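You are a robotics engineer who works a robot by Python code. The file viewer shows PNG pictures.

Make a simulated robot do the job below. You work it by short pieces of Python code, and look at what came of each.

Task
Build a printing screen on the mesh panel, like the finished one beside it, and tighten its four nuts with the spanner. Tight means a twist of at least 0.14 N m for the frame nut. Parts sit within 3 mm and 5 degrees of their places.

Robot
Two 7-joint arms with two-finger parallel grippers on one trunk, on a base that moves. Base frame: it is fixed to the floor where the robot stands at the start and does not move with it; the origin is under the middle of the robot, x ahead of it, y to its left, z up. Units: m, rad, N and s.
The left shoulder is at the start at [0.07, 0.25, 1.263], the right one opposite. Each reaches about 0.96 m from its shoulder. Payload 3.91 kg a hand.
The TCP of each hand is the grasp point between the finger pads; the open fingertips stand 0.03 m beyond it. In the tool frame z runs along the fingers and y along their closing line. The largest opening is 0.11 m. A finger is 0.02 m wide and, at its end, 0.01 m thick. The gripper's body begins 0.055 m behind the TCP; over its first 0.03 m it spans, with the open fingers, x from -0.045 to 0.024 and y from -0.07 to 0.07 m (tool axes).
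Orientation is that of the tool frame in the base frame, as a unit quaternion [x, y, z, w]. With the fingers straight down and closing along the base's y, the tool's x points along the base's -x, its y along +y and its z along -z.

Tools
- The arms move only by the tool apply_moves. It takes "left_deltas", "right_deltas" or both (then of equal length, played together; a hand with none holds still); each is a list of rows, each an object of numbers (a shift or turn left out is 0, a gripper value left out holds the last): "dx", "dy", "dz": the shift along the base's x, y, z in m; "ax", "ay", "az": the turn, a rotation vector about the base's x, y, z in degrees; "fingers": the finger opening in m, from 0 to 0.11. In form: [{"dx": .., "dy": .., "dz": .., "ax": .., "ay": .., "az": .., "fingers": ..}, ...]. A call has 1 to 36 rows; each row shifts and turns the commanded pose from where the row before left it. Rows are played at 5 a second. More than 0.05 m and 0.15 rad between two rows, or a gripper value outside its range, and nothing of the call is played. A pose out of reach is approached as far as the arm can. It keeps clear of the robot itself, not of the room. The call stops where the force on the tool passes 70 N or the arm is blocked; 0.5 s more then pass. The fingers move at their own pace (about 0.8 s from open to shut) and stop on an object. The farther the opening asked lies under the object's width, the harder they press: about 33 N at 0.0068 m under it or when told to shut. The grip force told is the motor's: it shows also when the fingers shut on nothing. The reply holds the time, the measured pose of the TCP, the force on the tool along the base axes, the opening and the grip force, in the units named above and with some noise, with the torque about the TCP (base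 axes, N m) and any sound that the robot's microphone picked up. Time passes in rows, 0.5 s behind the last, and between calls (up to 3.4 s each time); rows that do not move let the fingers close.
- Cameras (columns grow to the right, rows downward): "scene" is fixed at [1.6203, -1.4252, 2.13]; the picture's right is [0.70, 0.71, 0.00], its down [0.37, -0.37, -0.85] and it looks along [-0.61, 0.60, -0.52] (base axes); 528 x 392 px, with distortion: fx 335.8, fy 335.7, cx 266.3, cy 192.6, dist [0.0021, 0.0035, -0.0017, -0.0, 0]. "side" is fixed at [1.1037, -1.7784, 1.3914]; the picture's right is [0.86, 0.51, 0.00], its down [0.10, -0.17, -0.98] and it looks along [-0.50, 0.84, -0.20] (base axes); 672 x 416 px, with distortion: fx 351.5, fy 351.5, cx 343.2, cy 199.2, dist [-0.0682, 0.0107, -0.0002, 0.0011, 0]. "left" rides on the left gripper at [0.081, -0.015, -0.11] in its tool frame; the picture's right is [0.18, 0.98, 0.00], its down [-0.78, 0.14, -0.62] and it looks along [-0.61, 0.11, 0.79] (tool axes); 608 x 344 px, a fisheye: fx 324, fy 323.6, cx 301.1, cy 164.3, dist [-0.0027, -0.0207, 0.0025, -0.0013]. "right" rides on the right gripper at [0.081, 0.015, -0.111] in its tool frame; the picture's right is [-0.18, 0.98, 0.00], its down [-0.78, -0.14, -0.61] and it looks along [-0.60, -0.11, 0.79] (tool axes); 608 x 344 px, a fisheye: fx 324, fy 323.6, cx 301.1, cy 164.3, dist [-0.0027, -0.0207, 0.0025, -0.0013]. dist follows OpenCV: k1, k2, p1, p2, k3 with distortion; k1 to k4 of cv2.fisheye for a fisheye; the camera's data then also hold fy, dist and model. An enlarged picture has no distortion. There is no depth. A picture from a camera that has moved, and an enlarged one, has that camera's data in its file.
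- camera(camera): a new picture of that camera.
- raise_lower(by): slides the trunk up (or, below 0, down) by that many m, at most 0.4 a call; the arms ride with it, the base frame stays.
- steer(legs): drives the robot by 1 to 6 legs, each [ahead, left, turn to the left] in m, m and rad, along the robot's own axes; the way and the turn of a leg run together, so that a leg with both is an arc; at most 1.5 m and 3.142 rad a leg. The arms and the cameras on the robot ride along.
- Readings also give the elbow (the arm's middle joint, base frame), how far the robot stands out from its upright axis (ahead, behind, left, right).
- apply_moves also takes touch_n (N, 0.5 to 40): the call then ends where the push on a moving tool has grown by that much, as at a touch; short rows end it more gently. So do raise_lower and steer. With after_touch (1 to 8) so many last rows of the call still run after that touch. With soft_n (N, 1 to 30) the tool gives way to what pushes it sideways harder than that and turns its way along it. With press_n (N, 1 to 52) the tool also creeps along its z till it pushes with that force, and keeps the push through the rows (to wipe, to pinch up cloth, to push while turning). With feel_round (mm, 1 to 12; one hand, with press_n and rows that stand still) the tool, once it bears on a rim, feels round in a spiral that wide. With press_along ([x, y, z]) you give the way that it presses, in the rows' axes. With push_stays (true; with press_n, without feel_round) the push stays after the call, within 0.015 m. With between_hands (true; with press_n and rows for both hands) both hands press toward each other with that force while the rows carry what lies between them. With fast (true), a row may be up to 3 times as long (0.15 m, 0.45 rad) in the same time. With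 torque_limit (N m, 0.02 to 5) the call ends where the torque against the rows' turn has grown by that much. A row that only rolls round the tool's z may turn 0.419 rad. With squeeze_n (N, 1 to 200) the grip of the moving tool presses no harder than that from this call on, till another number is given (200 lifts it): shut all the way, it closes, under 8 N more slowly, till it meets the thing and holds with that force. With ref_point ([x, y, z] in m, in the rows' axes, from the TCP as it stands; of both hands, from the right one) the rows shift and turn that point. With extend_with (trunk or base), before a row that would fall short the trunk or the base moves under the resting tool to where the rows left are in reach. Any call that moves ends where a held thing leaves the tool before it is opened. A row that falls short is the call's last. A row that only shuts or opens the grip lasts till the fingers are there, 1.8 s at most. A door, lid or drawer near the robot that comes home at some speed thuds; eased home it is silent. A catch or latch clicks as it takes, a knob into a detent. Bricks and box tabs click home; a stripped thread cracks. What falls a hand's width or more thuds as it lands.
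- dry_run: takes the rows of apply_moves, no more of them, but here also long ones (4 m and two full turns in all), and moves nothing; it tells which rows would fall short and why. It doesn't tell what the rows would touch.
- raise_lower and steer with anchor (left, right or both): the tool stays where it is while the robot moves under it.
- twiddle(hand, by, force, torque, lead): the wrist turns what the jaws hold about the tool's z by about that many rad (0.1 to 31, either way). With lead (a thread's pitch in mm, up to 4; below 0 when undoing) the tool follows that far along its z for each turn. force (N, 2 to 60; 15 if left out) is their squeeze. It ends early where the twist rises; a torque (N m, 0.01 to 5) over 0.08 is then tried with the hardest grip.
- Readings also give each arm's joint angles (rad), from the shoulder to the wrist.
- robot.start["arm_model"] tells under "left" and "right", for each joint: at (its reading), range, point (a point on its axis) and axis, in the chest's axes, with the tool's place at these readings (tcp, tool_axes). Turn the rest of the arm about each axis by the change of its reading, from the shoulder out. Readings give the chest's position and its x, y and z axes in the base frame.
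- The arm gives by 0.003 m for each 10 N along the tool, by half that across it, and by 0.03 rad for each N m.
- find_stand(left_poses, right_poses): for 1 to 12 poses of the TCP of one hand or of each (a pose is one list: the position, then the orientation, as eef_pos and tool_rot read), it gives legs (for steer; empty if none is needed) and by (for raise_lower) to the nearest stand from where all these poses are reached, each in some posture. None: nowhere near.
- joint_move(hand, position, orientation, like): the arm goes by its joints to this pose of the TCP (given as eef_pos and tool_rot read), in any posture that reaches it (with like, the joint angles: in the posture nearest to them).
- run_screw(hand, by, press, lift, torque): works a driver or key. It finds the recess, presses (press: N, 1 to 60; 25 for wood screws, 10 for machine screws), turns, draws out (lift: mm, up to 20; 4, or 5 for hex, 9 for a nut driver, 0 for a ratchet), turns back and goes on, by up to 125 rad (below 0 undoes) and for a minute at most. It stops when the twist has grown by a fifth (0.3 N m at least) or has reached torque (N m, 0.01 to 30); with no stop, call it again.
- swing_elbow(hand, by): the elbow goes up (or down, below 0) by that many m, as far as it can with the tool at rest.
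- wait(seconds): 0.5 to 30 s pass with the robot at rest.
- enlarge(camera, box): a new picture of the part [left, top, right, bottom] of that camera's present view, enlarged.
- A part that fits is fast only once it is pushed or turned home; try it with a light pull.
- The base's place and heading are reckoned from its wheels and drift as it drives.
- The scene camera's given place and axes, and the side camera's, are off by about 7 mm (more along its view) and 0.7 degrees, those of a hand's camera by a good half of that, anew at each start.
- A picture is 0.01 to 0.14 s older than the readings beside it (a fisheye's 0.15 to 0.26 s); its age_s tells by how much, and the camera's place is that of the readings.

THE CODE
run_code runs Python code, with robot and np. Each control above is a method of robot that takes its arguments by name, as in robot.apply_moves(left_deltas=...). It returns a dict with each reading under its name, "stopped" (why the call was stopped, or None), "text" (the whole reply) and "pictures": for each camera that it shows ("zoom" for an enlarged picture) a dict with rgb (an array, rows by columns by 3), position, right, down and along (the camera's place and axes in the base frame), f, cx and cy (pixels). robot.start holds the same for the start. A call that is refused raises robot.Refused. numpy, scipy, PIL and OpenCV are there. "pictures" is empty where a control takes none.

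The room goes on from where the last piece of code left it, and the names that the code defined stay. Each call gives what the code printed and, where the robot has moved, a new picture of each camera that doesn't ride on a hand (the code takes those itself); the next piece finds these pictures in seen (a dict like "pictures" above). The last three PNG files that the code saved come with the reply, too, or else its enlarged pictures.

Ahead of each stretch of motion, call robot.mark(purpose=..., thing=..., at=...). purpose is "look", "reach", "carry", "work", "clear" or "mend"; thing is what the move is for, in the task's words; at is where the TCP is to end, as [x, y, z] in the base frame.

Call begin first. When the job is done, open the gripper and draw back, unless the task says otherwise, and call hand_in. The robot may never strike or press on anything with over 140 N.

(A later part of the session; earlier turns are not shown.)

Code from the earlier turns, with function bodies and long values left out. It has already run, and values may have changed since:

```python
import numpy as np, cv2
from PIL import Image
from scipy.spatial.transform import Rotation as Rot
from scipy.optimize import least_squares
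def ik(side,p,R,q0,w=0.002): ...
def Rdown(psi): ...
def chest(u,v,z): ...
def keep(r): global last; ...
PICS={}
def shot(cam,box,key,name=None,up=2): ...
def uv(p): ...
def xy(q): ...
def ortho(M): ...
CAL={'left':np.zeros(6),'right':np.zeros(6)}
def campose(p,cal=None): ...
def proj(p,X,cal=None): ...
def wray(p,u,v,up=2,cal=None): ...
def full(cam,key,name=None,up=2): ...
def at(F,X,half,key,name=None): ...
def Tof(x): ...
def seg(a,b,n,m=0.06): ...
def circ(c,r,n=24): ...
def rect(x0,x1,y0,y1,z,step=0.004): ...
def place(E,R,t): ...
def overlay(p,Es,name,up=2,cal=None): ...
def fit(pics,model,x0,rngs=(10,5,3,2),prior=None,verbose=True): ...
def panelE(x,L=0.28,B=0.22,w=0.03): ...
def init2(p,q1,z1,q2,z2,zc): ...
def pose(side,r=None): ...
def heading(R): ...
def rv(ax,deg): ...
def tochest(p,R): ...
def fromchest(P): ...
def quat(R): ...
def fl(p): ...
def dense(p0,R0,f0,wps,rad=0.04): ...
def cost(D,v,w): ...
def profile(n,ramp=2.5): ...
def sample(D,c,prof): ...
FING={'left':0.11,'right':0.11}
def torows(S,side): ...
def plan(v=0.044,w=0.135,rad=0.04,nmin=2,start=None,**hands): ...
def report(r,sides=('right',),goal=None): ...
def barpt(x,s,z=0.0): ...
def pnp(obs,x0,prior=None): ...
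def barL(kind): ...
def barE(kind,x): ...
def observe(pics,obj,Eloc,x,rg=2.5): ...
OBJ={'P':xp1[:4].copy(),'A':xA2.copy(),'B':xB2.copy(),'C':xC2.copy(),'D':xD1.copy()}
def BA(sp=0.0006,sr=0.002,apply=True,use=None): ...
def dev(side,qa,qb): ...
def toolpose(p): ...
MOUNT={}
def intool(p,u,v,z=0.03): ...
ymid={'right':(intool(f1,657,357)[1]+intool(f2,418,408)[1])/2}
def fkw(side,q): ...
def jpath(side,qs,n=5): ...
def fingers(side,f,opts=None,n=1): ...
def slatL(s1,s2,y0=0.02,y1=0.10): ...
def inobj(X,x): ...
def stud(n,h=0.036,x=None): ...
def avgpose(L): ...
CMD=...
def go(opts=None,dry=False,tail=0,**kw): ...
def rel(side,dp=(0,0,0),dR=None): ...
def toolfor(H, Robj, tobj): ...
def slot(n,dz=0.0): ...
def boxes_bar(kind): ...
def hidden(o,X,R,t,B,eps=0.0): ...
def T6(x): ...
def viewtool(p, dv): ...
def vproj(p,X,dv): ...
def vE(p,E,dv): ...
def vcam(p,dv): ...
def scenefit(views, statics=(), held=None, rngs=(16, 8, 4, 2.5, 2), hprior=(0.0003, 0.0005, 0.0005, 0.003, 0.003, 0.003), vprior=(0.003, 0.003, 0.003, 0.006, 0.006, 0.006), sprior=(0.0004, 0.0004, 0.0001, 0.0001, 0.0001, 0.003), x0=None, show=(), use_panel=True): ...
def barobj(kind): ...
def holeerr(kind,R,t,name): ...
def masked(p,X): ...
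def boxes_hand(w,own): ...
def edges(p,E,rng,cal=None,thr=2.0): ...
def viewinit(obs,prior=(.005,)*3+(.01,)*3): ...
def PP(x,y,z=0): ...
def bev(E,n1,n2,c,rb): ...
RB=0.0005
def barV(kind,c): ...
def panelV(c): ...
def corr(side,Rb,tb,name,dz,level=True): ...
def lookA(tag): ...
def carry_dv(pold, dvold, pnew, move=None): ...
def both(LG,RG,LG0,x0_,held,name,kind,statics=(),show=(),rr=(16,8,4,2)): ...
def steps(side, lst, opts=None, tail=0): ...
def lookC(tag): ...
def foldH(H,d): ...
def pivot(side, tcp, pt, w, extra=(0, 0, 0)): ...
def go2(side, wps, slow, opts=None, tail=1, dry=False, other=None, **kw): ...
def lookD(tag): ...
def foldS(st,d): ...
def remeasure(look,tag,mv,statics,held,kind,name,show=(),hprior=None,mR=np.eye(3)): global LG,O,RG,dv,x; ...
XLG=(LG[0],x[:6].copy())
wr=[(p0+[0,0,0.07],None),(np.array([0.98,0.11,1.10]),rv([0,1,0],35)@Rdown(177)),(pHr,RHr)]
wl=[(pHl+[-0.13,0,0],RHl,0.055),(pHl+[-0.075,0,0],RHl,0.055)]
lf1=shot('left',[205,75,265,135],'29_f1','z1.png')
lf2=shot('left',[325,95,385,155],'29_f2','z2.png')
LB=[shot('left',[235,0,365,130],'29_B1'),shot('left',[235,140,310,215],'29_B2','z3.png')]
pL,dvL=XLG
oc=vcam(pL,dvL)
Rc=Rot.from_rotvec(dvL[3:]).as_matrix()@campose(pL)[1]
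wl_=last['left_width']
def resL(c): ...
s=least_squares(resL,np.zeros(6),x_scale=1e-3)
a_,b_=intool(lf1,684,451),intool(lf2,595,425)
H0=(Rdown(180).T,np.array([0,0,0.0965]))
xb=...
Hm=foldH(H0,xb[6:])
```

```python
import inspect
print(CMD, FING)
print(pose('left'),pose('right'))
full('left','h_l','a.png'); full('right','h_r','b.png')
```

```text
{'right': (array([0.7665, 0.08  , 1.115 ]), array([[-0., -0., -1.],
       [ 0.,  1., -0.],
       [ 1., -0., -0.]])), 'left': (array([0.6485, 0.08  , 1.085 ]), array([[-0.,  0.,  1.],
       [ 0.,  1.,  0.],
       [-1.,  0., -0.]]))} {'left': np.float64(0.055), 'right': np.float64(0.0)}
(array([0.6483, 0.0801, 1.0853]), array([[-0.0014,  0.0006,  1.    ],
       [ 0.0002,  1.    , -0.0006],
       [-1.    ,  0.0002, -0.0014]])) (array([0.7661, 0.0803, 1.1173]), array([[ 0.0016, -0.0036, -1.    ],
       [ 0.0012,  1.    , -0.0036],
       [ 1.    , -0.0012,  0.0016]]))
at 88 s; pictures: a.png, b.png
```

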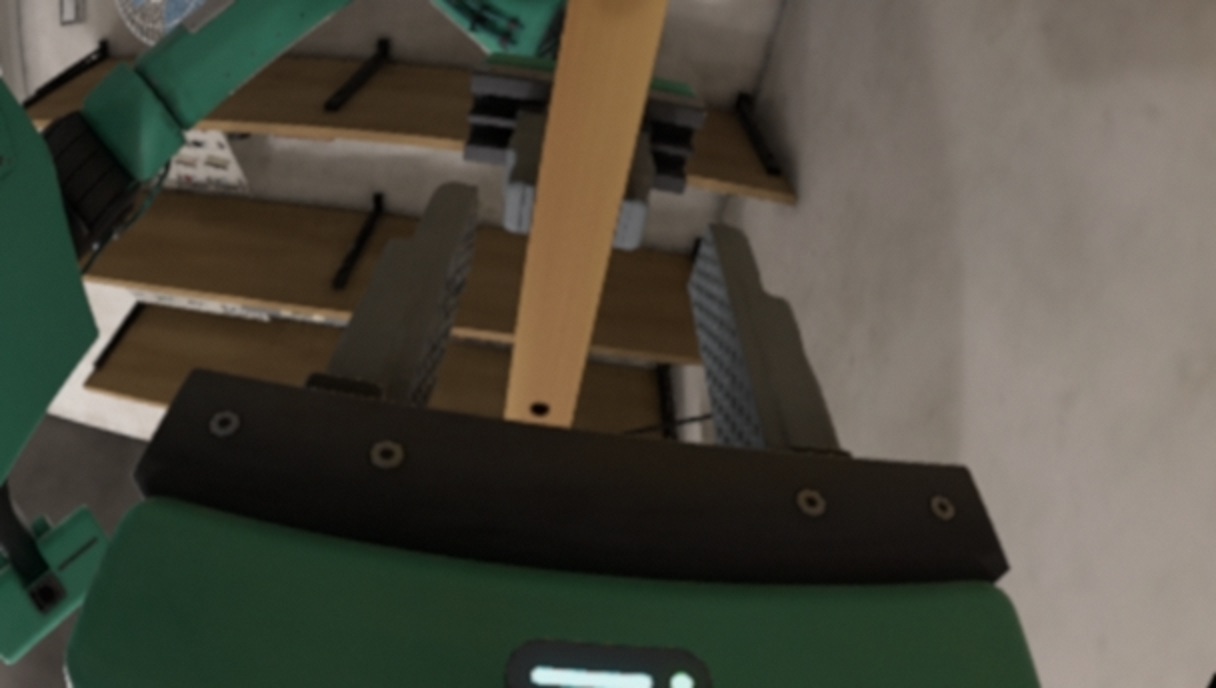

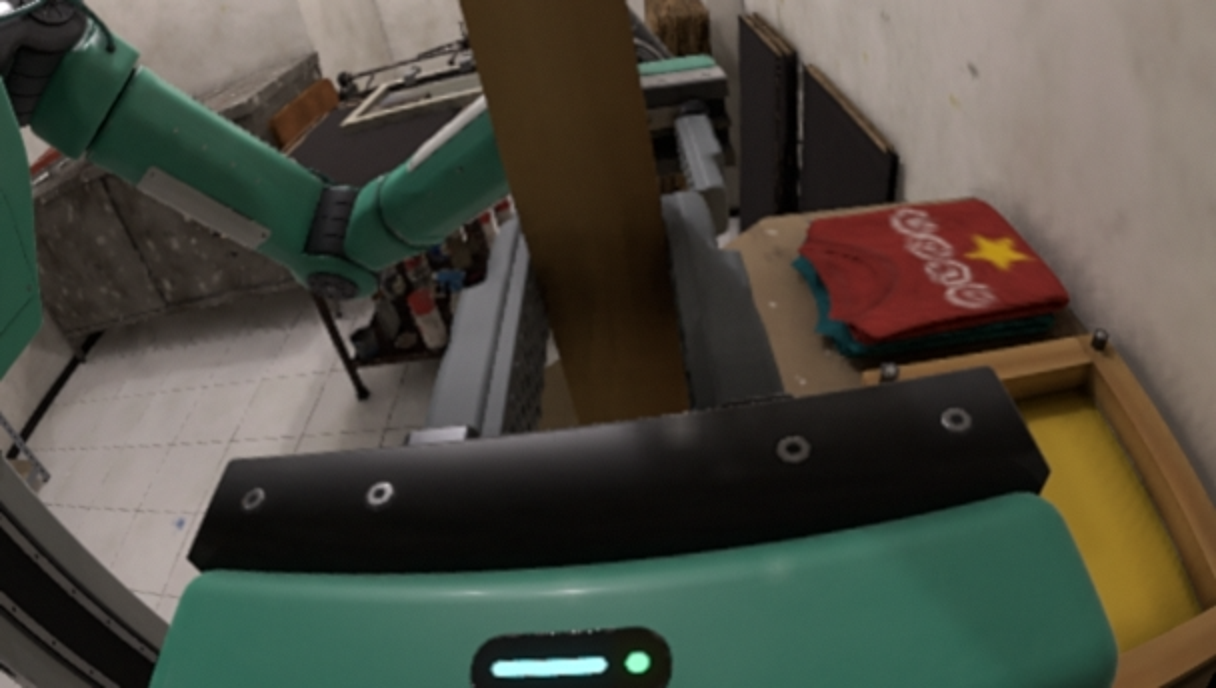

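```python
F=PICS['h_l']
z1=shot('left',[230,160,320,230],'h_hole'); z2=shot('left',[220,20,370,140],'h_mid'); z3=shot('left',[260,0,360,60],'h_top')
tL,RL=toolpose(F); print(tL,RL)
def ov(p,Hs,name):
    im=np.array(Image.fromarray(p['rgb']).resize((p['rgb'].shape[1]*2,p['rgb'].shape[0]*2),Image.BICUBIC))
    for H,col in Hs:
        R=RL@H[0]; t=tL+RL@H[1]; o,_=campose(p); E=place(barV('lUU',R.T@(o-t)),R,t)
        for q in (proj(p,E[:,:3])+.5)*2-.5:
            if np.all(np.abs(q)<5000): cv2.circle(im,(int(q[0]*16),int(q[1]*16)),24,col,-1,cv2.LINE_AA,4)
    Image.fromarray(im).save(name)
for p,n in ((z1,'a.png'),(z2,'b.png'),(z3,'c.png')): ov(p,[(H0,(255,0,0)),(Hm,(0,255,255))],n)
```

```text
[0.6475 0.0804 1.0845] [[-0.     -0.0035  1.    ]
 [ 0.0004  1.      0.0035]
 [-1.      0.0004 -0.    ]]
at 88 s; pictures: a.png, b.png, c.png
```

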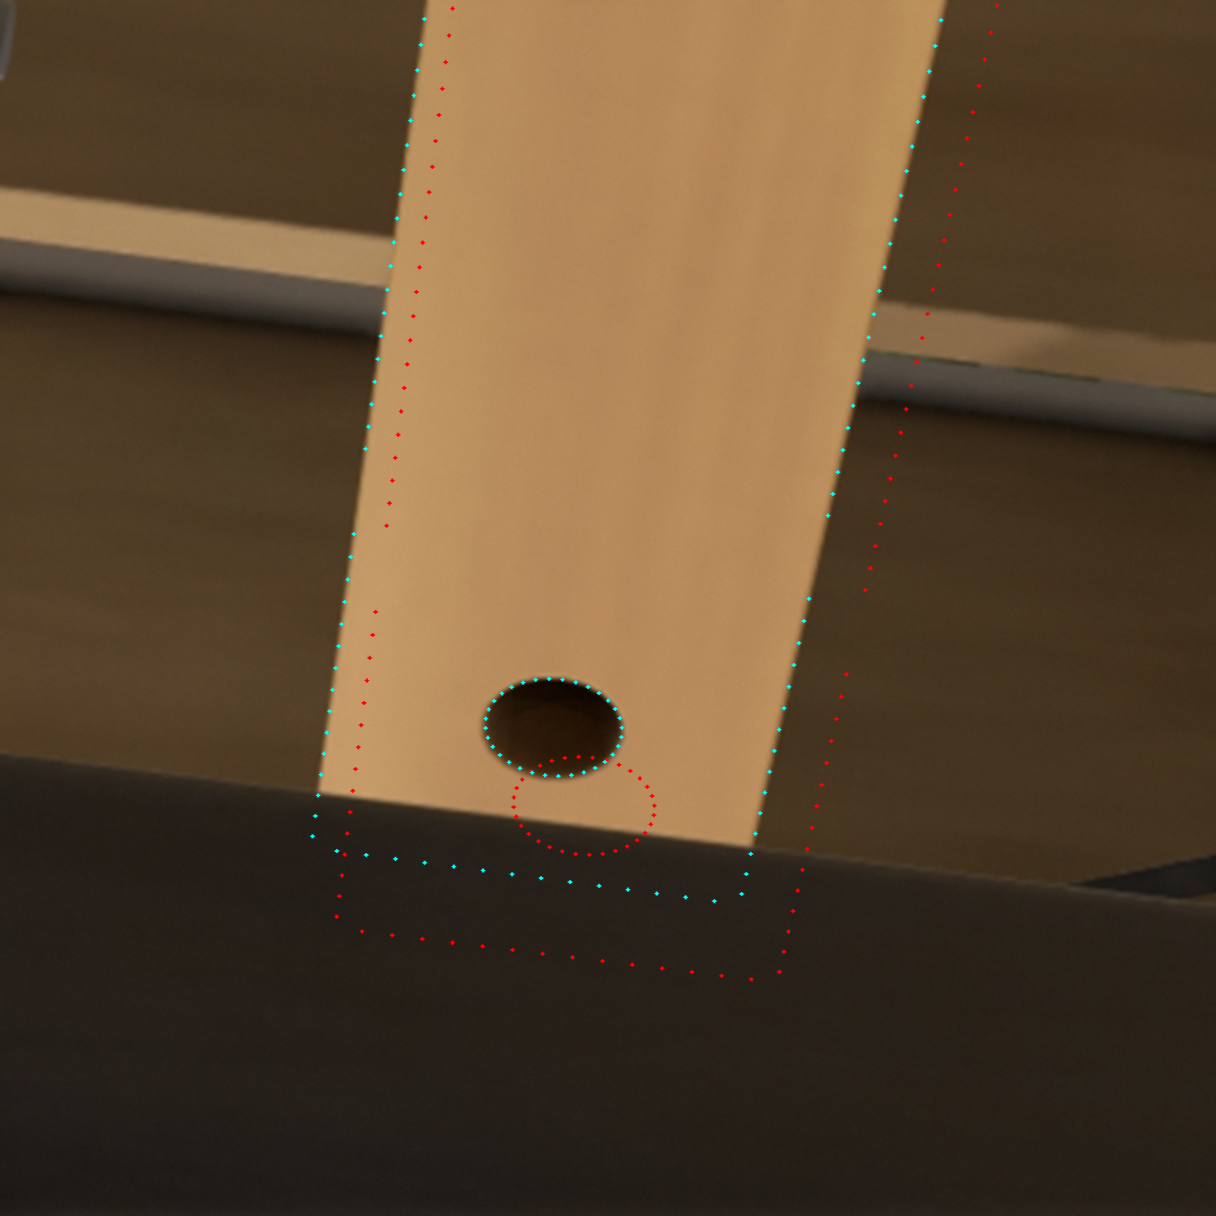

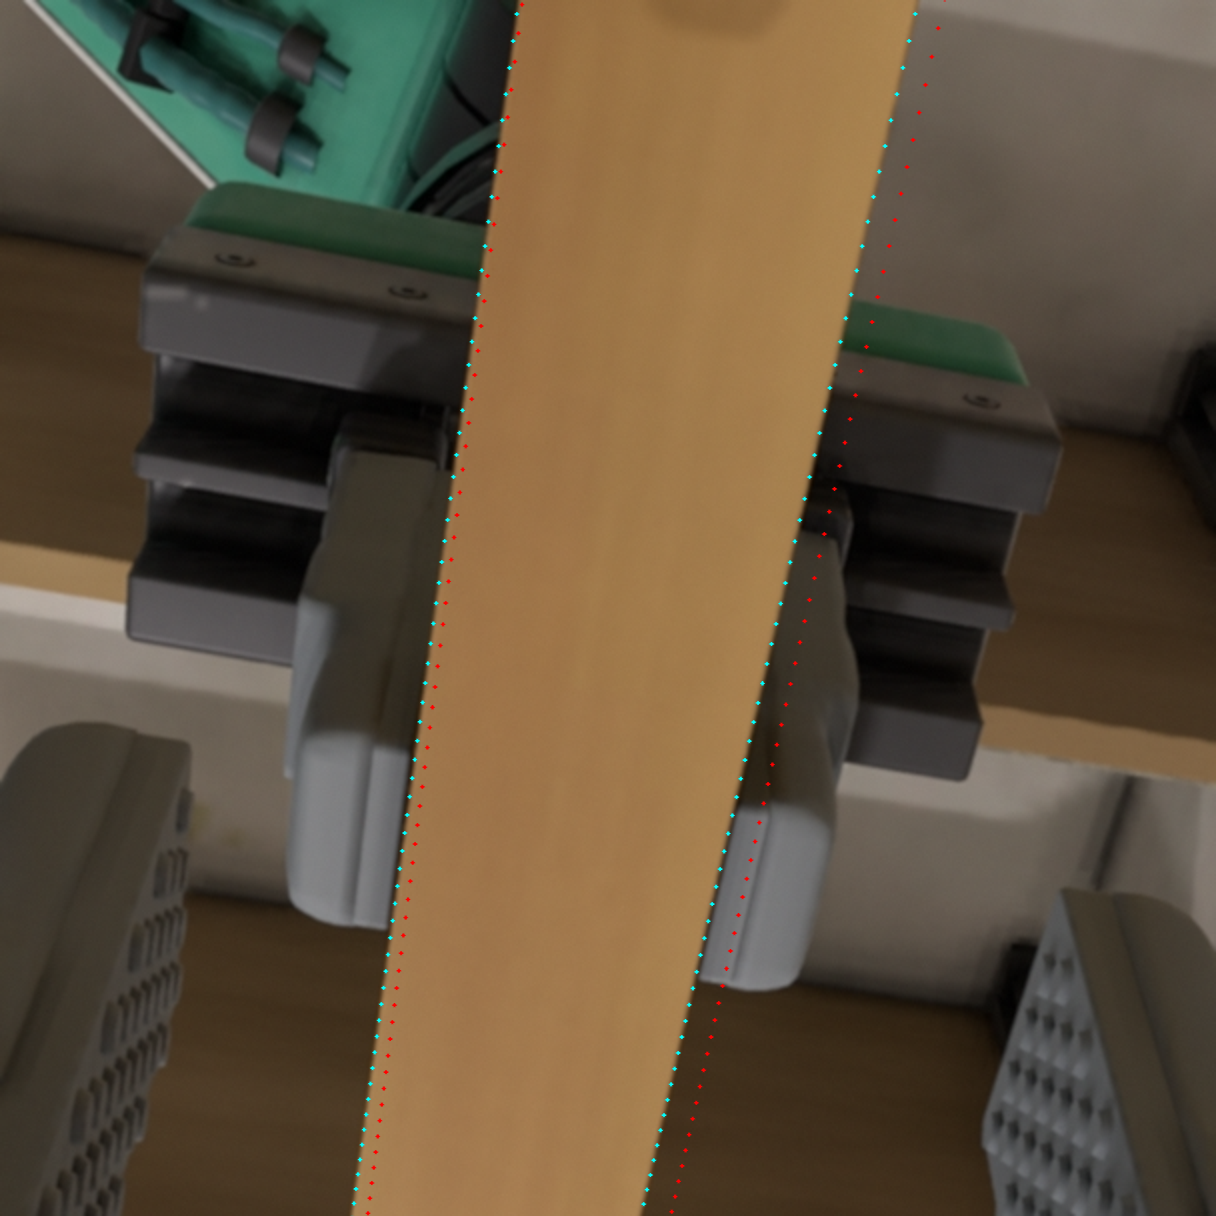

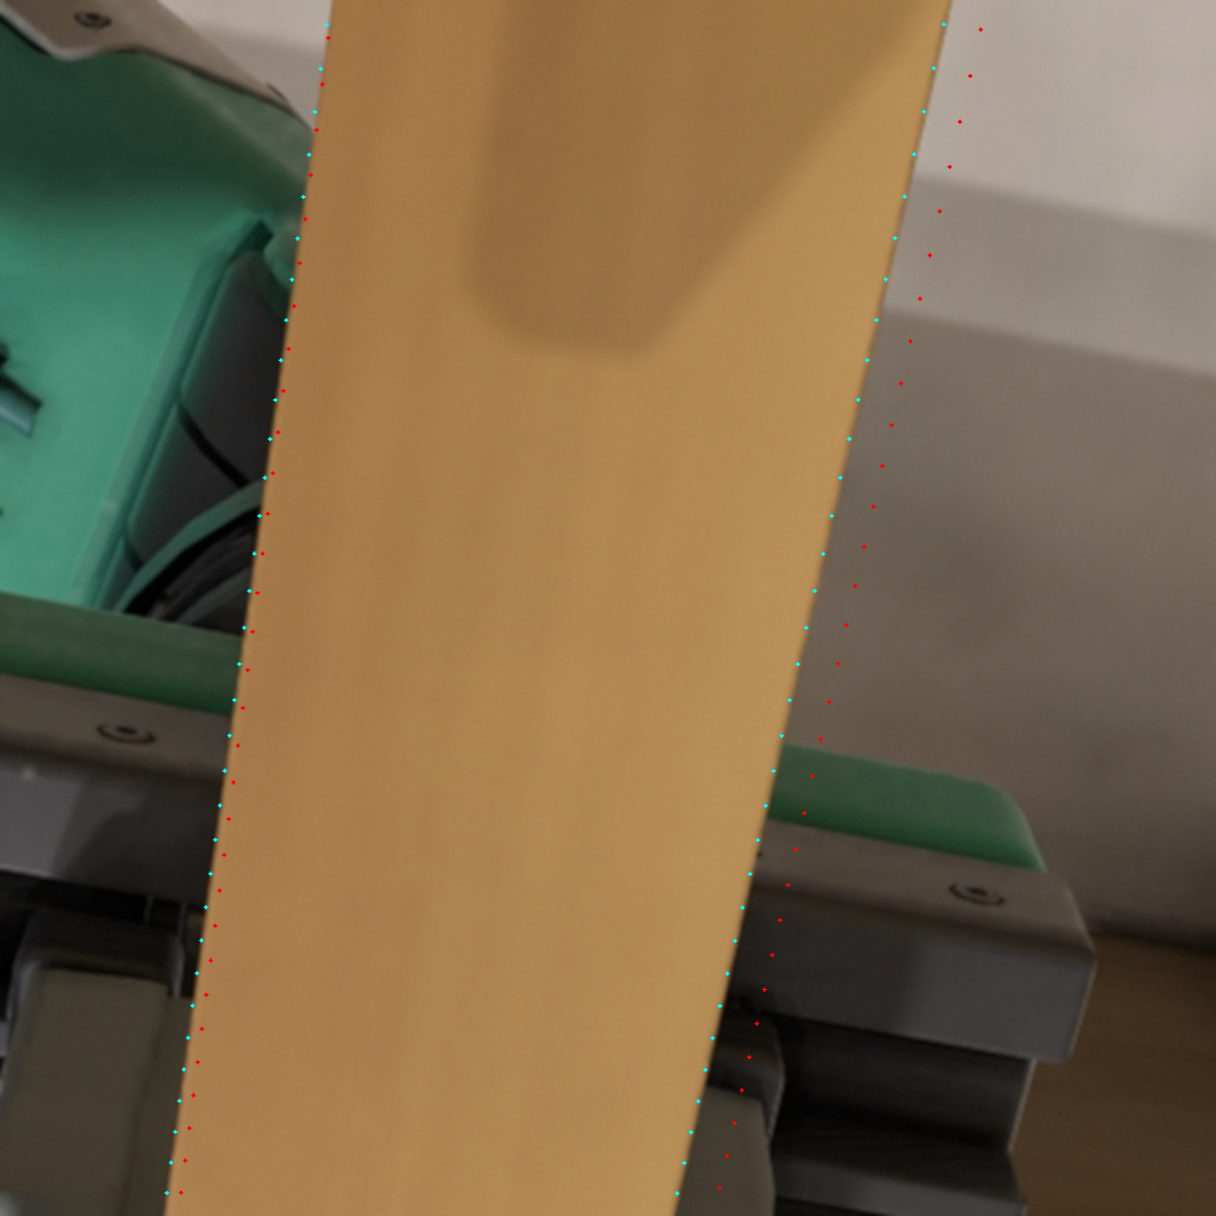

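```python
zl=shot('left',[80,80,500,290],'h_lown','a.png'); zr=shot('right',[90,40,520,290],'h_rown','b.png'); zr2=shot('right',[290,10,400,130],'h_rfin','c.png')
print(zl['rgb'].shape,zr['rgb'].shape,CAL,MOUNT,RB)
```

```text
(608, 608, 3) (608, 608, 3) {'left': array([ 0.0046,  0.0008,  0.0025, -0.0047, -0.0053,  0.0004]), 'right': array([-0.002 ,  0.0012,  0.0004,  0.002 ,  0.0009,  0.0021])} {'right': (array([[-0.18  , -0.7755, -0.6052],
       [ 0.9837, -0.1422, -0.1104],
       [-0.0004, -0.6152,  0.7884]]), array([ 0.081,  0.015, -0.111])), 'left': (array([[ 0.1788, -0.7754, -0.6057],
       [ 0.9839,  0.1421,  0.1086],
       [ 0.0019, -0.6153,  0.7883]]), array([ 0.081, -0.015, -0.11 ]))} 0.0005
at 88 s; pictures: a.png, b.png, c.png
```

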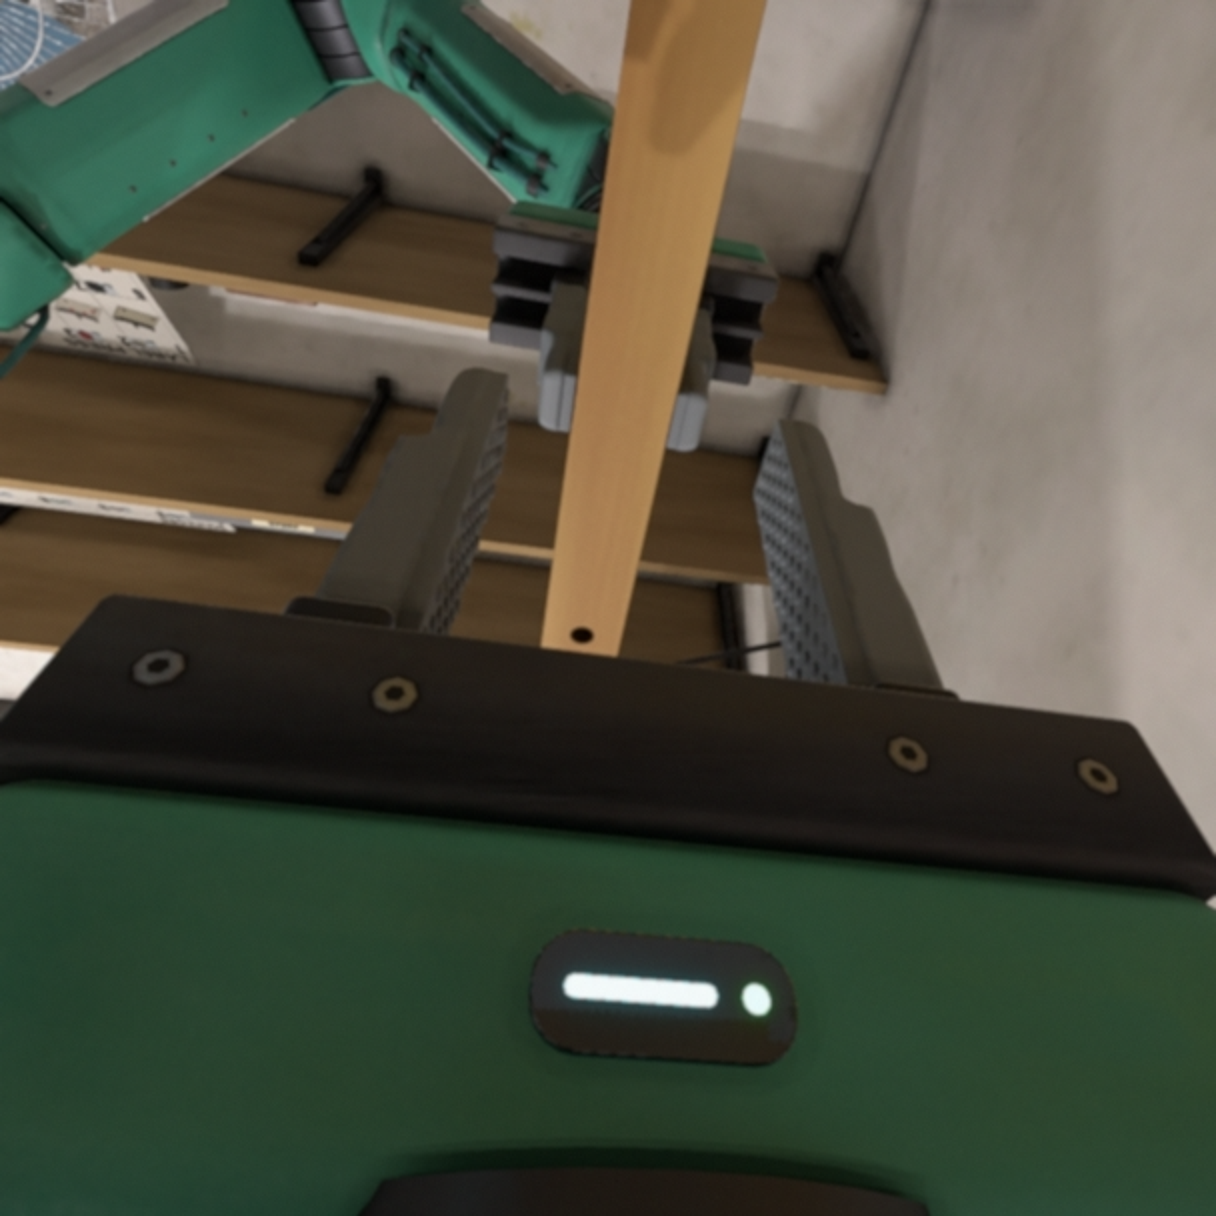

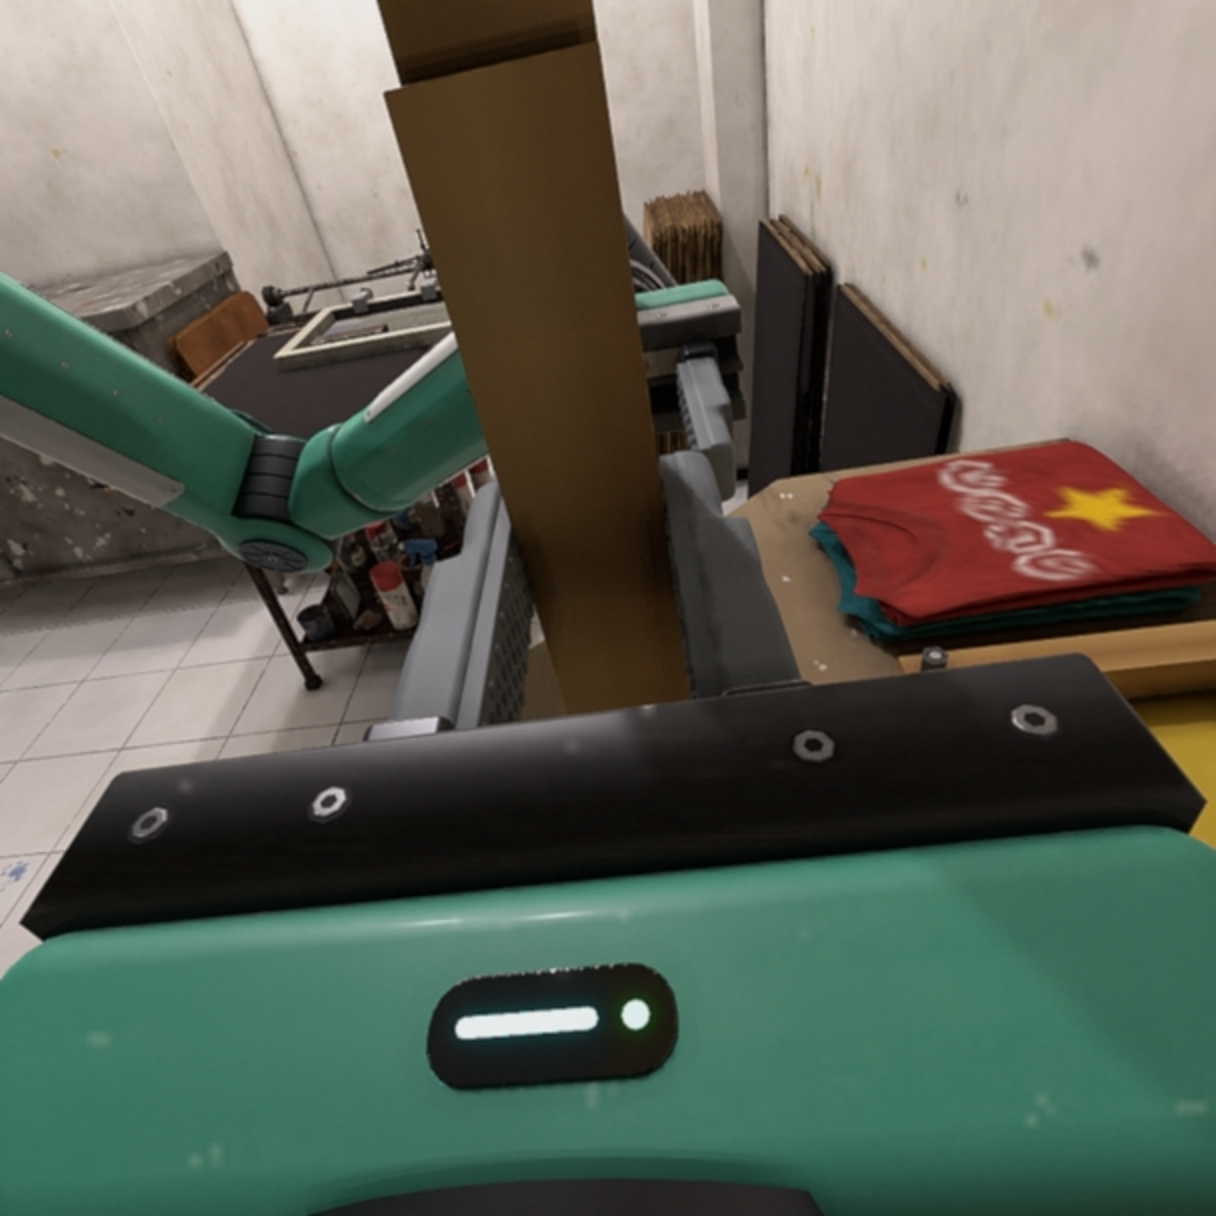

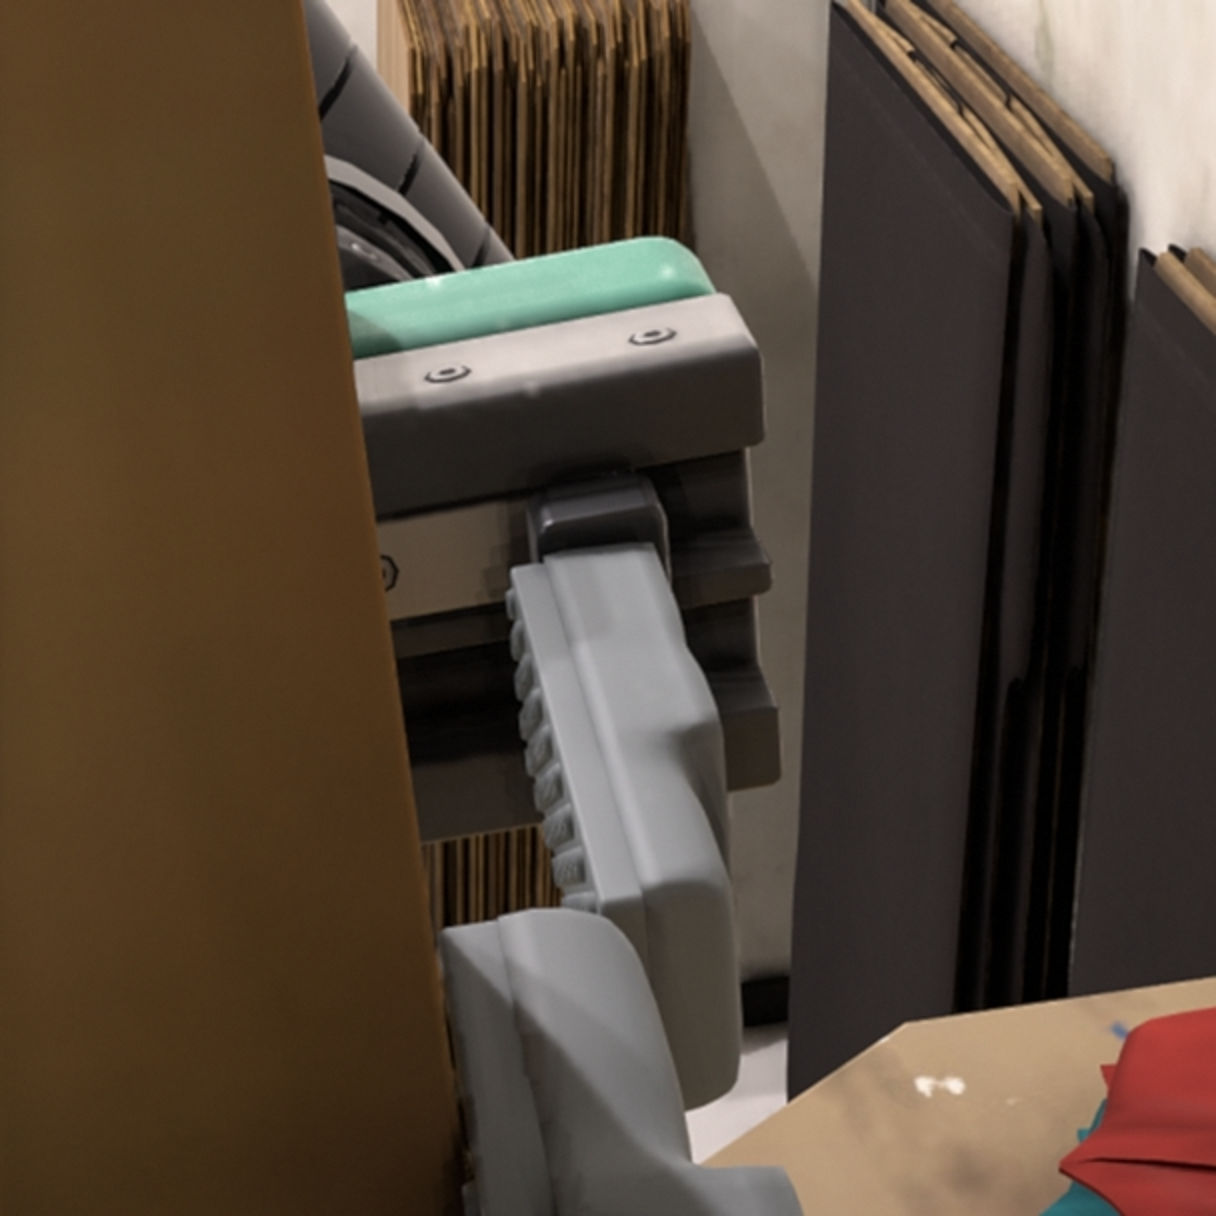

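```python
def onx(p,u,v,x,tool=None,cal=None):
    t,R=tool or toolpose(p); o,d=wray(p,u,v,cal=cal); o=R.T@(o-t); d=R.T@d; return (o+d*(x-o[0])/d[0])*1e3
np.set_printoptions(precision=2,suppress=True)
ownL=[(159,666),(394,694),(908,754),(1097,776)]; ownR=[(149,823),(329,802),(813,745),(1034,719)]
for cal in (None,np.zeros(6)):
    print('cal',cal)
    print('L own',[onx(zl,*q,0.024,cal=cal) for q in ownL], onx(zl,756,998,0.024,cal=cal))
    print('R own',[onx(zr,*q,0.024,cal=cal) for q in ownR], onx(zr,635,1014,0.024,cal=cal))
    print('R seen by L',[onx(z2,*q,-0.024,tool=toolpose(zr),cal=cal) for q in [(235,258),(407,291),(981,400)]])
    print('L seen by R',[onx(zr2,*q,-0.024,tool=toolpose(zl),cal=cal) for q in [(447,373),(652,335)]])
    print('L tips',[onx(zl,*q,0.01,cal=cal) for q in [(507,375),(783,420)]],'R tip',onx(zr2,440,930,0.01,cal=cal))
    print('R tips by L',[onx(z2,*q,-0.01,tool=toolpose(zr),cal=cal) for q in [(408,750),(735,803)]],[onx(z2,*q,0.01,tool=toolpose(zr),cal=cal) for q in [(387,928),(700,977)]])
np.set_printoptions(precision=4,suppress=True)
```

```text
cal None
L own [array([ 24.  , -44.59, -64.4 ]), array([ 24.  , -24.37, -64.45]), array([ 24.  ,  24.72, -64.41]), array([ 24.  ,  44.71, -64.39])] [ 24.     7.03 -87.23]
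R own [array([ 24.  , -45.94, -64.63]), array([ 24.  , -25.38, -64.75]), array([ 24.  ,  24.23, -64.97]), array([ 24.  ,  44.49, -65.06])] [ 24.     5.71 -87.98]
R seen by L [array([-24.  , -45.65, -66.46]), array([-24.  , -25.37, -65.91]), array([-24.  ,  44.06, -64.44])]
L seen by R [array([-24.  ,  23.95, -67.03]), array([-24.  ,  44.69, -66.59])]
L tips [array([ 10.  , -28.32,  28.24]), array([10.  , 28.75, 28.33])] R tip [10.   14.77 28.51]
R tips by L [array([-10.  , -15.7 ,  23.13]), array([-10.  ,  15.16,  23.02])] [array([ 10.  , -15.72,  21.64]), array([10.  , 15.56, 21.67])]
cal [0. 0. 0. 0. 0. 0.]
L own [array([ 24.  , -49.98, -64.39]), array([ 24.  , -29.28, -64.44]), array([ 24.  ,  21.19, -64.41]), array([ 24.  ,  41.84, -64.39])] [ 24.     2.86 -87.92]
R own [array([ 24.  , -44.48, -63.84]), array([ 24.  , -23.68, -63.9 ]), array([ 24.  ,  26.57, -63.96]), array([ 24.  ,  47.13, -63.99])] [ 24.     7.85 -87.33]
R seen by L [array([-24.  , -50.45, -74.82]), array([-24.  , -29.56, -74.43]), array([-24.  ,  42.27, -73.55])]
L seen by R [array([-24.  ,  25.63, -68.66]), array([-24.  ,  46.47, -68.35])]
L tips [array([ 10.  , -33.02,  31.01]), array([10.  , 25.75, 31.34])] R tip [10.   16.77 30.07]
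R tips by L [array([-10.  , -19.74,  19.28]), array([-10.  ,  11.87,  19.03])] [array([ 10.  , -19.66,  18.42]), array([10.  , 12.25, 18.36])]
at 88 s; pictures: none, as the robot has not moved
```

```python
tL,RL=toolpose(zl); tR,RR=toolpose(zr); print(tL,tR,last['left_width'],last['right_width'])
def pj(p,X,cal): return (proj(p,np.array(X),cal)+.5)*2-.5
names=['cL']*6+['cR']*6+['rel']*6+['a1','zs','y1','y2','a2','zs2','pad','tipz','hw','bw']+['bar']*6
x00=np.r_[np.zeros(18),.024,-.0645,.025,.045,.024,-.0645,.001,.030,.010,.015,-.030,0,.0207,0,0,0]
sig=np.r_[[.003,.003,.005,.006,.006,.006]*2,.0015,.0015,.0015,.003,.003,.003,.001,.004,.003,.003,.005,.004,.001,.002,.0005,.0003,.01,.003,.01,.02,.02,.02]
def lined(p,q,A,B,cal):
    a=pj(p,A,cal); b=pj(p,B,cal); d=(b-a)/np.linalg.norm(b-a); return np.cross(d,np.array(q)-a)
def resb(x,show=False):
    cL,cR=x[:6],x[6:12]; R2=RR@Rot.from_rotvec(x[15:18]).as_matrix(); t2=tR+RR@x[12:15]
    a1,zs,y1,y2,a2,zs2,pad,tz,hw,bw=x[18:28]; Lw=lambda *X:tL+RL@np.array(X); Rw=lambda *X:t2+R2@np.array(X)
    # the right camera rides with the right tool: express points in its nominal frame
    inR=lambda X:tR+RR@(R2.T@(X-t2))
    Bw=lambda *X:Rw(*(x[28:31]+Rot.from_rotvec(x[31:34]).apply(X)))   # bar frame = right tool axes
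    r=[]; ys=[-y2,-y1,y1,y2]
    for q,y in zip(ownL,ys): r+=list((pj(zl,Lw(a1,y,zs),cL)-q)/1.5)
    for q,y in zip(ownR,ys): r+=list((pj(zr,inR(Rw(a1,y,zs)),cR)-q)/1.5)
    wl=.0275+pad; wr=.01465+pad
    for q,X in (((507,375),(hw,-wl,tz)),((783,420),(hw,wl,tz)),((755,495),(-hw,wl,tz))): r+=list((pj(zl,Lw(*X),cL)-q)/2.5)
    r+=list((pj(zr2,inR(Rw(hw,wr,tz)),cR)-(440,930))/6)
    for q,y in zip([(235,258),(407,291),(981,400)],(-y2,-y1,y2)): r+=list((pj(z2,Rw(-a2,y,zs2),cL)-q)/2)
    for q,y in zip([(447,373),(652,335)],(y1,y2)): r+=list((pj(zr2,inR(Lw(-a2,y,zs2)),cR)-q)/2)
    for q,X in zip([(408,750),(735,803),(387,928),(700,977)],[(-hw,-wr,tz),(-hw,wr,tz),(hw,-wr,tz),(hw,wr,tz)]): r+=list((pj(z2,Rw(*X),cL)-q)/6)
    r+=list((pj(z1,Bw(.125,0,.012),cL)-(554,728))/2)
    for p,q,s,xa,xb in ((z1,(427,0),-1,.06,.13),(z1,(319,793),-1,.06,.13),(z1,(946,0),1,.06,.13),(z1,(753,846),1,.06,.13),(z3,(332,0),-1,-.05,0),(z3,(166,1215),-1,-.05,0),(z3,(952,0),1,-.05,0),(z3,(676,1215),1,-.05,0)):
        r.append(lined(p,q,Bw(xa,s*bw,.012),Bw(xb,s*bw,.012),cL)/2)
    for q,s in (((386,94),-1),((597,42),1)): r+=list((pj(zr,inR(Bw(.1095,s*bw,-.012)),cR)-q)/1.5)
    r.append(lined(zr,(566,712),inR(Bw(-.05,-bw,-.012)),inR(Bw(.1,-bw,-.012)),cR)/1.5)
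    r.append(lined(zr2,(305,0),inR(Bw(0,bw,-.012)),inR(Bw(.1,bw,-.012)),cR)/3)
    if show: print(np.round(r,1)); print('bar in left tool',RL.T@(Bw(0,0,0)-tL)*1e3)
    return np.r_[r,(x-x00)/sig]
s=least_squares(resb,x00,x_scale=1e-3); resb(s.x,True); sd=np.sqrt(np.diag(np.linalg.inv(s.jac.T@s.jac)))
for n,a,b in zip(names,s.x,sd): print(n,round(a*1e3,2),round(b*1e3,2),end=' | ')
print(s.cost)
```

```text
[0.6475 0.0804 1.0845] [0.767  0.0796 1.1158] 0.055 0.0293
[-0.1 -0.1  0.4 -0.2 -0.1  0.1  0.2  0.3  0.1  0.1 -0.2  0.  -0.1 -0.   0.  -0.1  0.1 -0.2 -1.3 -0.   0.1 -0.   0.4 -0.2 -0.4  0.2  0.2  0.1  0.3 -0.3  0.9
 -0.1 -0.8  0.1 -0.1 -0.4  0.3 -0.  -0.4  0.1 -0.3  0.2 -0.1  0.1  0.4 -0.1  0.5  0.1  0.2 -0.4  0.3 -0.9 -0.9 -0.3  1.6  0.4 -0.7  0.6]
bar in left tool [ -0.8163  -0.7428 102.874 ]
cL 3.77 0.3 | cL 1.84 0.84 | cL 0.55 1.65 | cL -5.44 3.85 | cL 0.62 2.57 | cL -1.38 1.78 | cR -1.58 0.3 | cR 2.14 0.85 | cR -0.48 1.68 | cR 0.68 3.9 | cR 3.01 2.6 | cR -1.53 1.84 | rel -0.91 1.02 | rel 0.14 0.42 | rel -1.29 1.39 | rel -0.44 2.1 | rel 0.04 2.44 | rel -1.15 2.35 | a1 23.31 0.65 | zs -65.92 1.27 | y1 24.93 0.33 | y2 45.43 0.58 | a2 22.39 1.13 | zs2 -64.98 2.87 | pad 0.88 0.26 | tipz 27.09 1.02 | hw 9.69 0.23 | bw 14.83 0.15 | bar -29.66 0.86 | bar 0.39 0.2 | bar 17.82 0.94 | bar 0.13 11.3 | bar -12.42 7.52 | bar -7.3 2.44 | 10.158935676416746
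at 88 s; pictures: none, as the robot has not moved
```

```python
sig[25]=0.01; sig[27]=0.0005
s=least_squares(resb,x00,x_scale=1e-3); resb(s.x,True); sd=np.sqrt(np.diag(np.linalg.inv(s.jac.T@s.jac)))
for n,a,b in zip(names,s.x,sd): print(n,round(a*1e3,2),round(b*1e3,2),end=' | ')
print(s.cost); XB=s.x.copy()
print(OBJ); print({k:v for k,v in robot.start.items() if k not in('pictures','arm_model','text')}.keys())
```

```text
[-0.1 -0.   0.4 -0.2 -0.1  0.   0.1  0.2  0.1  0.1 -0.2  0.  -0.1 -0.   0.  -0.1 -0.  -0.1 -1.2  0.1  0.2  0.2  0.5 -0.2 -0.3  0.2  0.2  0.1  0.4 -0.3  0.8
 -0.1 -0.8  0.1 -0.  -0.4  0.2 -0.1 -0.3 -0.  -0.5  0.1 -0.1  0.1  0.5 -0.1  0.4  0.   0.2 -0.4  0.3 -0.9 -0.9 -0.3  1.6  0.4 -0.7  0.7]
bar in left tool [ -1.1369  -0.7103 102.5401]
cL 3.72 0.31 | cL 2.26 0.91 | cL 0.36 1.79 | cL -5.5 3.85 | cL 0.8 2.58 | cL -1.33 1.78 | cR -1.53 0.3 | cR 2.54 0.91 | cR -0.66 1.81 | cR 0.51 3.9 | cR 2.82 2.61 | cR -1.52 1.84 | rel -0.37 1.11 | rel 0.19 0.42 | rel -0.62 1.44 | rel -0.42 2.11 | rel 0.18 2.45 | rel -1.13 2.35 | a1 23.16 0.66 | zs -66.37 1.39 | y1 24.9 0.34 | y2 45.38 0.6 | a2 22.8 1.18 | zs2 -64.93 2.88 | pad 0.85 0.26 | tipz 26.17 1.19 | hw 9.7 0.23 | bw 14.83 0.16 | bar -29.89 0.91 | bar 0.38 0.2 | bar 17.48 0.98 | bar -0.75 11.33 | bar -12.39 7.54 | bar -7.25 2.44 | 8.718618122778972
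{'P': array([ 0.7561,  0.0704,  0.8526, -0.0045]), 'A': array([ 1.1299, -0.0321,  0.8821, -0.1264]), 'B': array([ 1.1526,  0.1466,  0.8822, -0.1269]), 'C': array([ 1.1451,  0.087 ,  0.8822, -0.1268]), 'D': array([1.3213, 0.0825, 0.871 , 1.4423])}
dict_keys(['stopped', 'time', 'left_eef_pos', 'left_tool_rot', 'left_contact_force', 'left_torque', 'left_width', 'left_grip_force', 'left_joint angles', 'left_elbow', 'right_eef_pos', 'right_tool_rot', 'right_contact_force', 'right_torque', 'right_width', 'right_grip_force', 'right_joint angles', 'right_elbow', 'trunk travel left (down, up)', 'robot x, y, heading', 'stands out', 'chest position', 'chest axes'])
at 88 s; pictures: none, as the robot has not moved
```

```python
CAL_old={k:v.copy() for k,v in CAL.items()}
CAL['left']=XB[:6].copy(); CAL['right']=XB[6:12].copy()
pl,Rl=CMD['left']; pT=pl+np.array([0.084,-0.0007,0.0008])
robot.mark(purpose='reach',thing='back long bar, taken over by the left hand to turn it over',at=fl(pT))
RT=rv([1,0,0],0.45)@Rl
Rb=RR@Rot.from_rotvec(XB[15:18]).as_matrix()@Rot.from_rotvec(XB[31:34]).as_matrix()
Rwant=Rb@np.diag([-1,1,-1.]); print(np.degrees(Rot.from_matrix(Rwant@RL.T).as_rotvec()))
RT=Rot.from_rotvec(Rot.from_matrix(Rwant@RL.T).as_rotvec()*np.array([1,0.5,0.5])).as_matrix()@Rl
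go(left=[(pT,RT,0.044)],v=0.03,tail=1)
full('left','h2_l','a.png'); full('right','h2_r','b.png')
```

```text
[ 0.3562 -0.4908  0.0001]
left [0.7326 0.0784 1.0857] hd 10.6 zax [1.     0.0024 0.0088] F [-0.2 -0.3 -0.4] T [ 0.02 -0.01  0.  ] w 0.0442 g 0.1  err mm [ 0.1221 -0.9171 -0.1   ] deg [-0.2628 -0.2591  0.1378] 
   q [0.449, 0.257, -0.445, 1.808, 1.756, -1.091, -0.997] elb [ 0.3786 -0.2144  0.9195]
  t 89.7 chest z 1.2642 {'stopped': None, "left joints allow a turn about the tool's z of": [1.92, -4.712]}
at 90 s; pictures: scene, side, a.png, b.png
```

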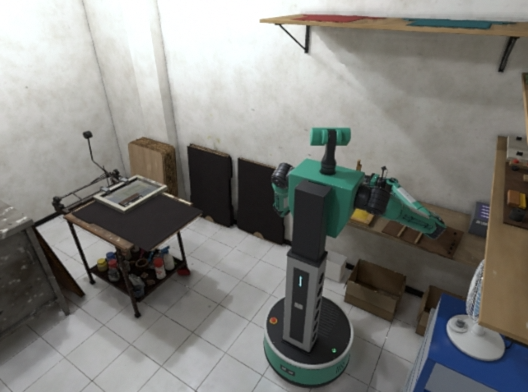

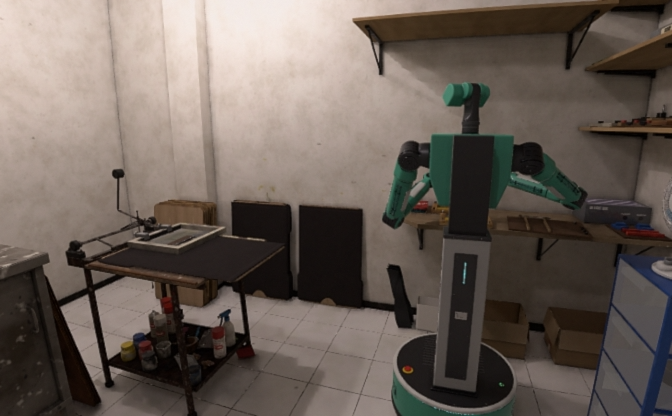

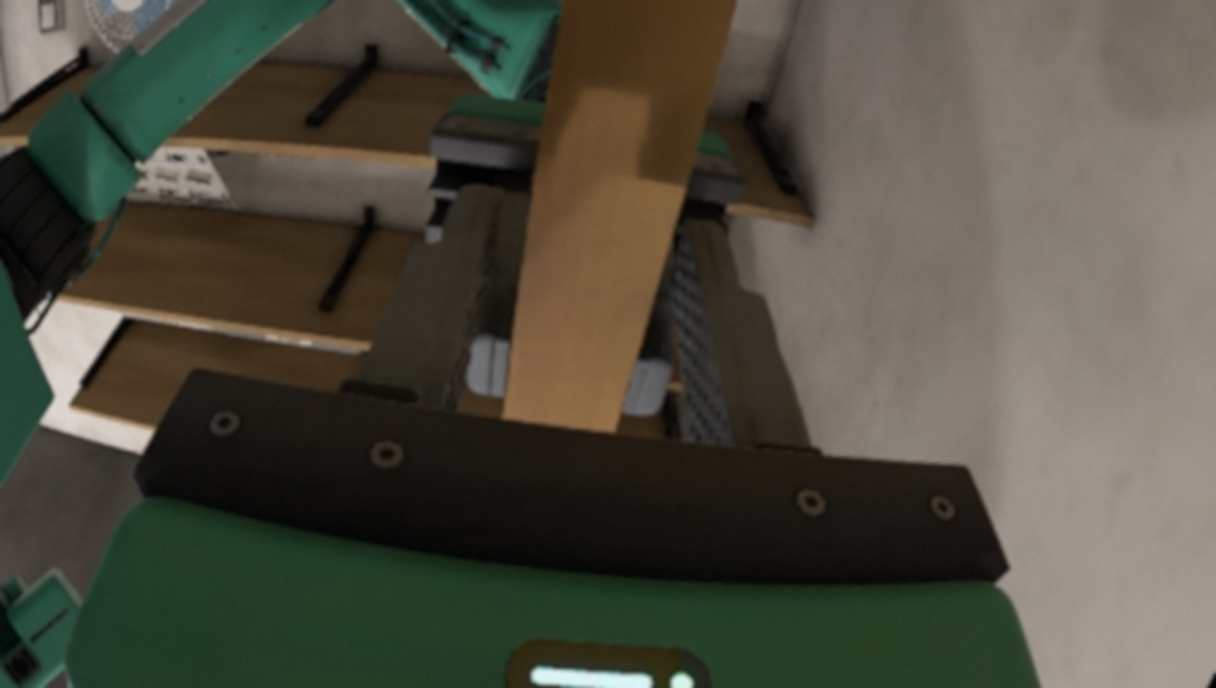

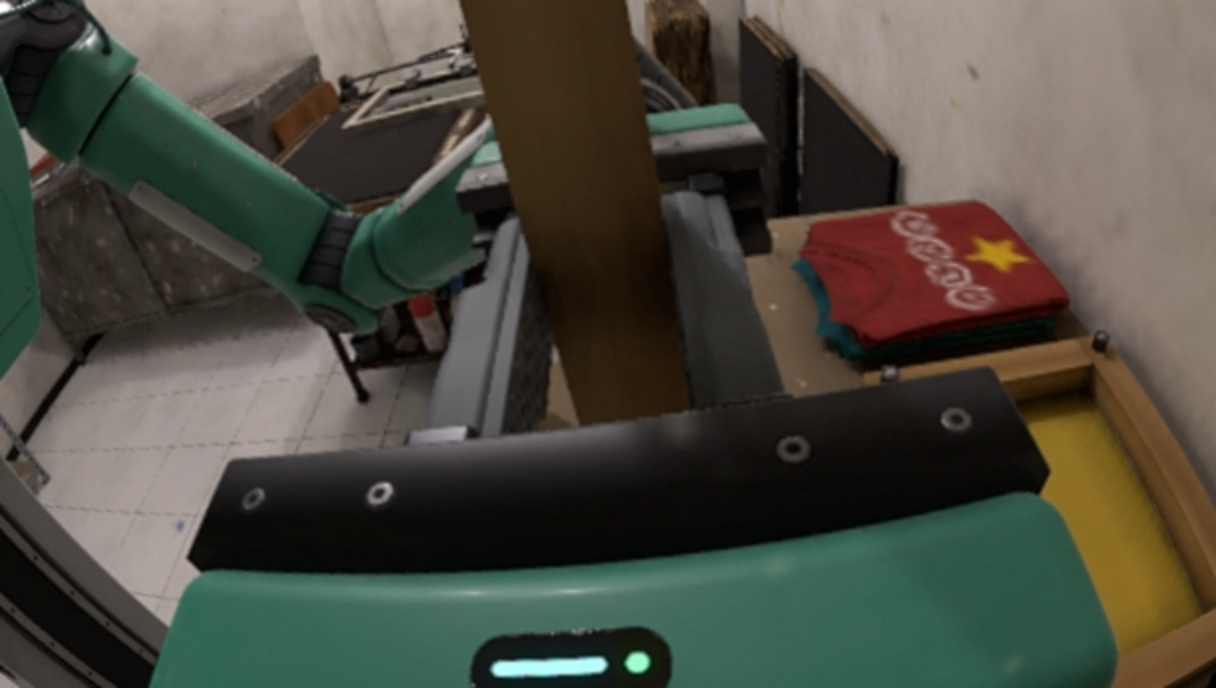

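```python
z1=shot('left',[220,130,350,230],'h2_a'); z2=shot('left',[250,0,380,120],'h2_b'); z3=shot('left',[250,-0,380,40],'h2_c')
tL,RL=toolpose(z1)
Hg=np.diag([-1,1,-1.]); bw_=0.01483
def mod(x):
    R=RL@Rot.from_rotvec(x[3:6]).as_matrix()@Hg; t=tL+RL@x[:3]
    E=np.vstack([seg((-.139,s*bw_,.012),(.139,s*bw_,.012),140,0.0) for s in (-1,1)]+[circ((s*.125,0,.012),.0046,32) for s in (-1,1)])
    return place(E,R,t)
x=fit([z1,z2,z3],mod,[0,0,0.0185,0,0,0],rngs=(14,8,4,2),prior=[1e-3,.01,.01,.02,.02,.02]); print(x*1e3)
overlay(z1,mod(x),'a.png'); overlay(z3,mod(x),'b.png'); xHL=x
```

```text
fit [ 0.      0.0003  0.0168 -0.0001  0.0193  0.0019] n [57, 51, 44] med 0.253
[ 0.0002  0.2712 16.7854 -0.0567 19.2578  1.8784]
at 90 s; pictures: a.png, b.png
```

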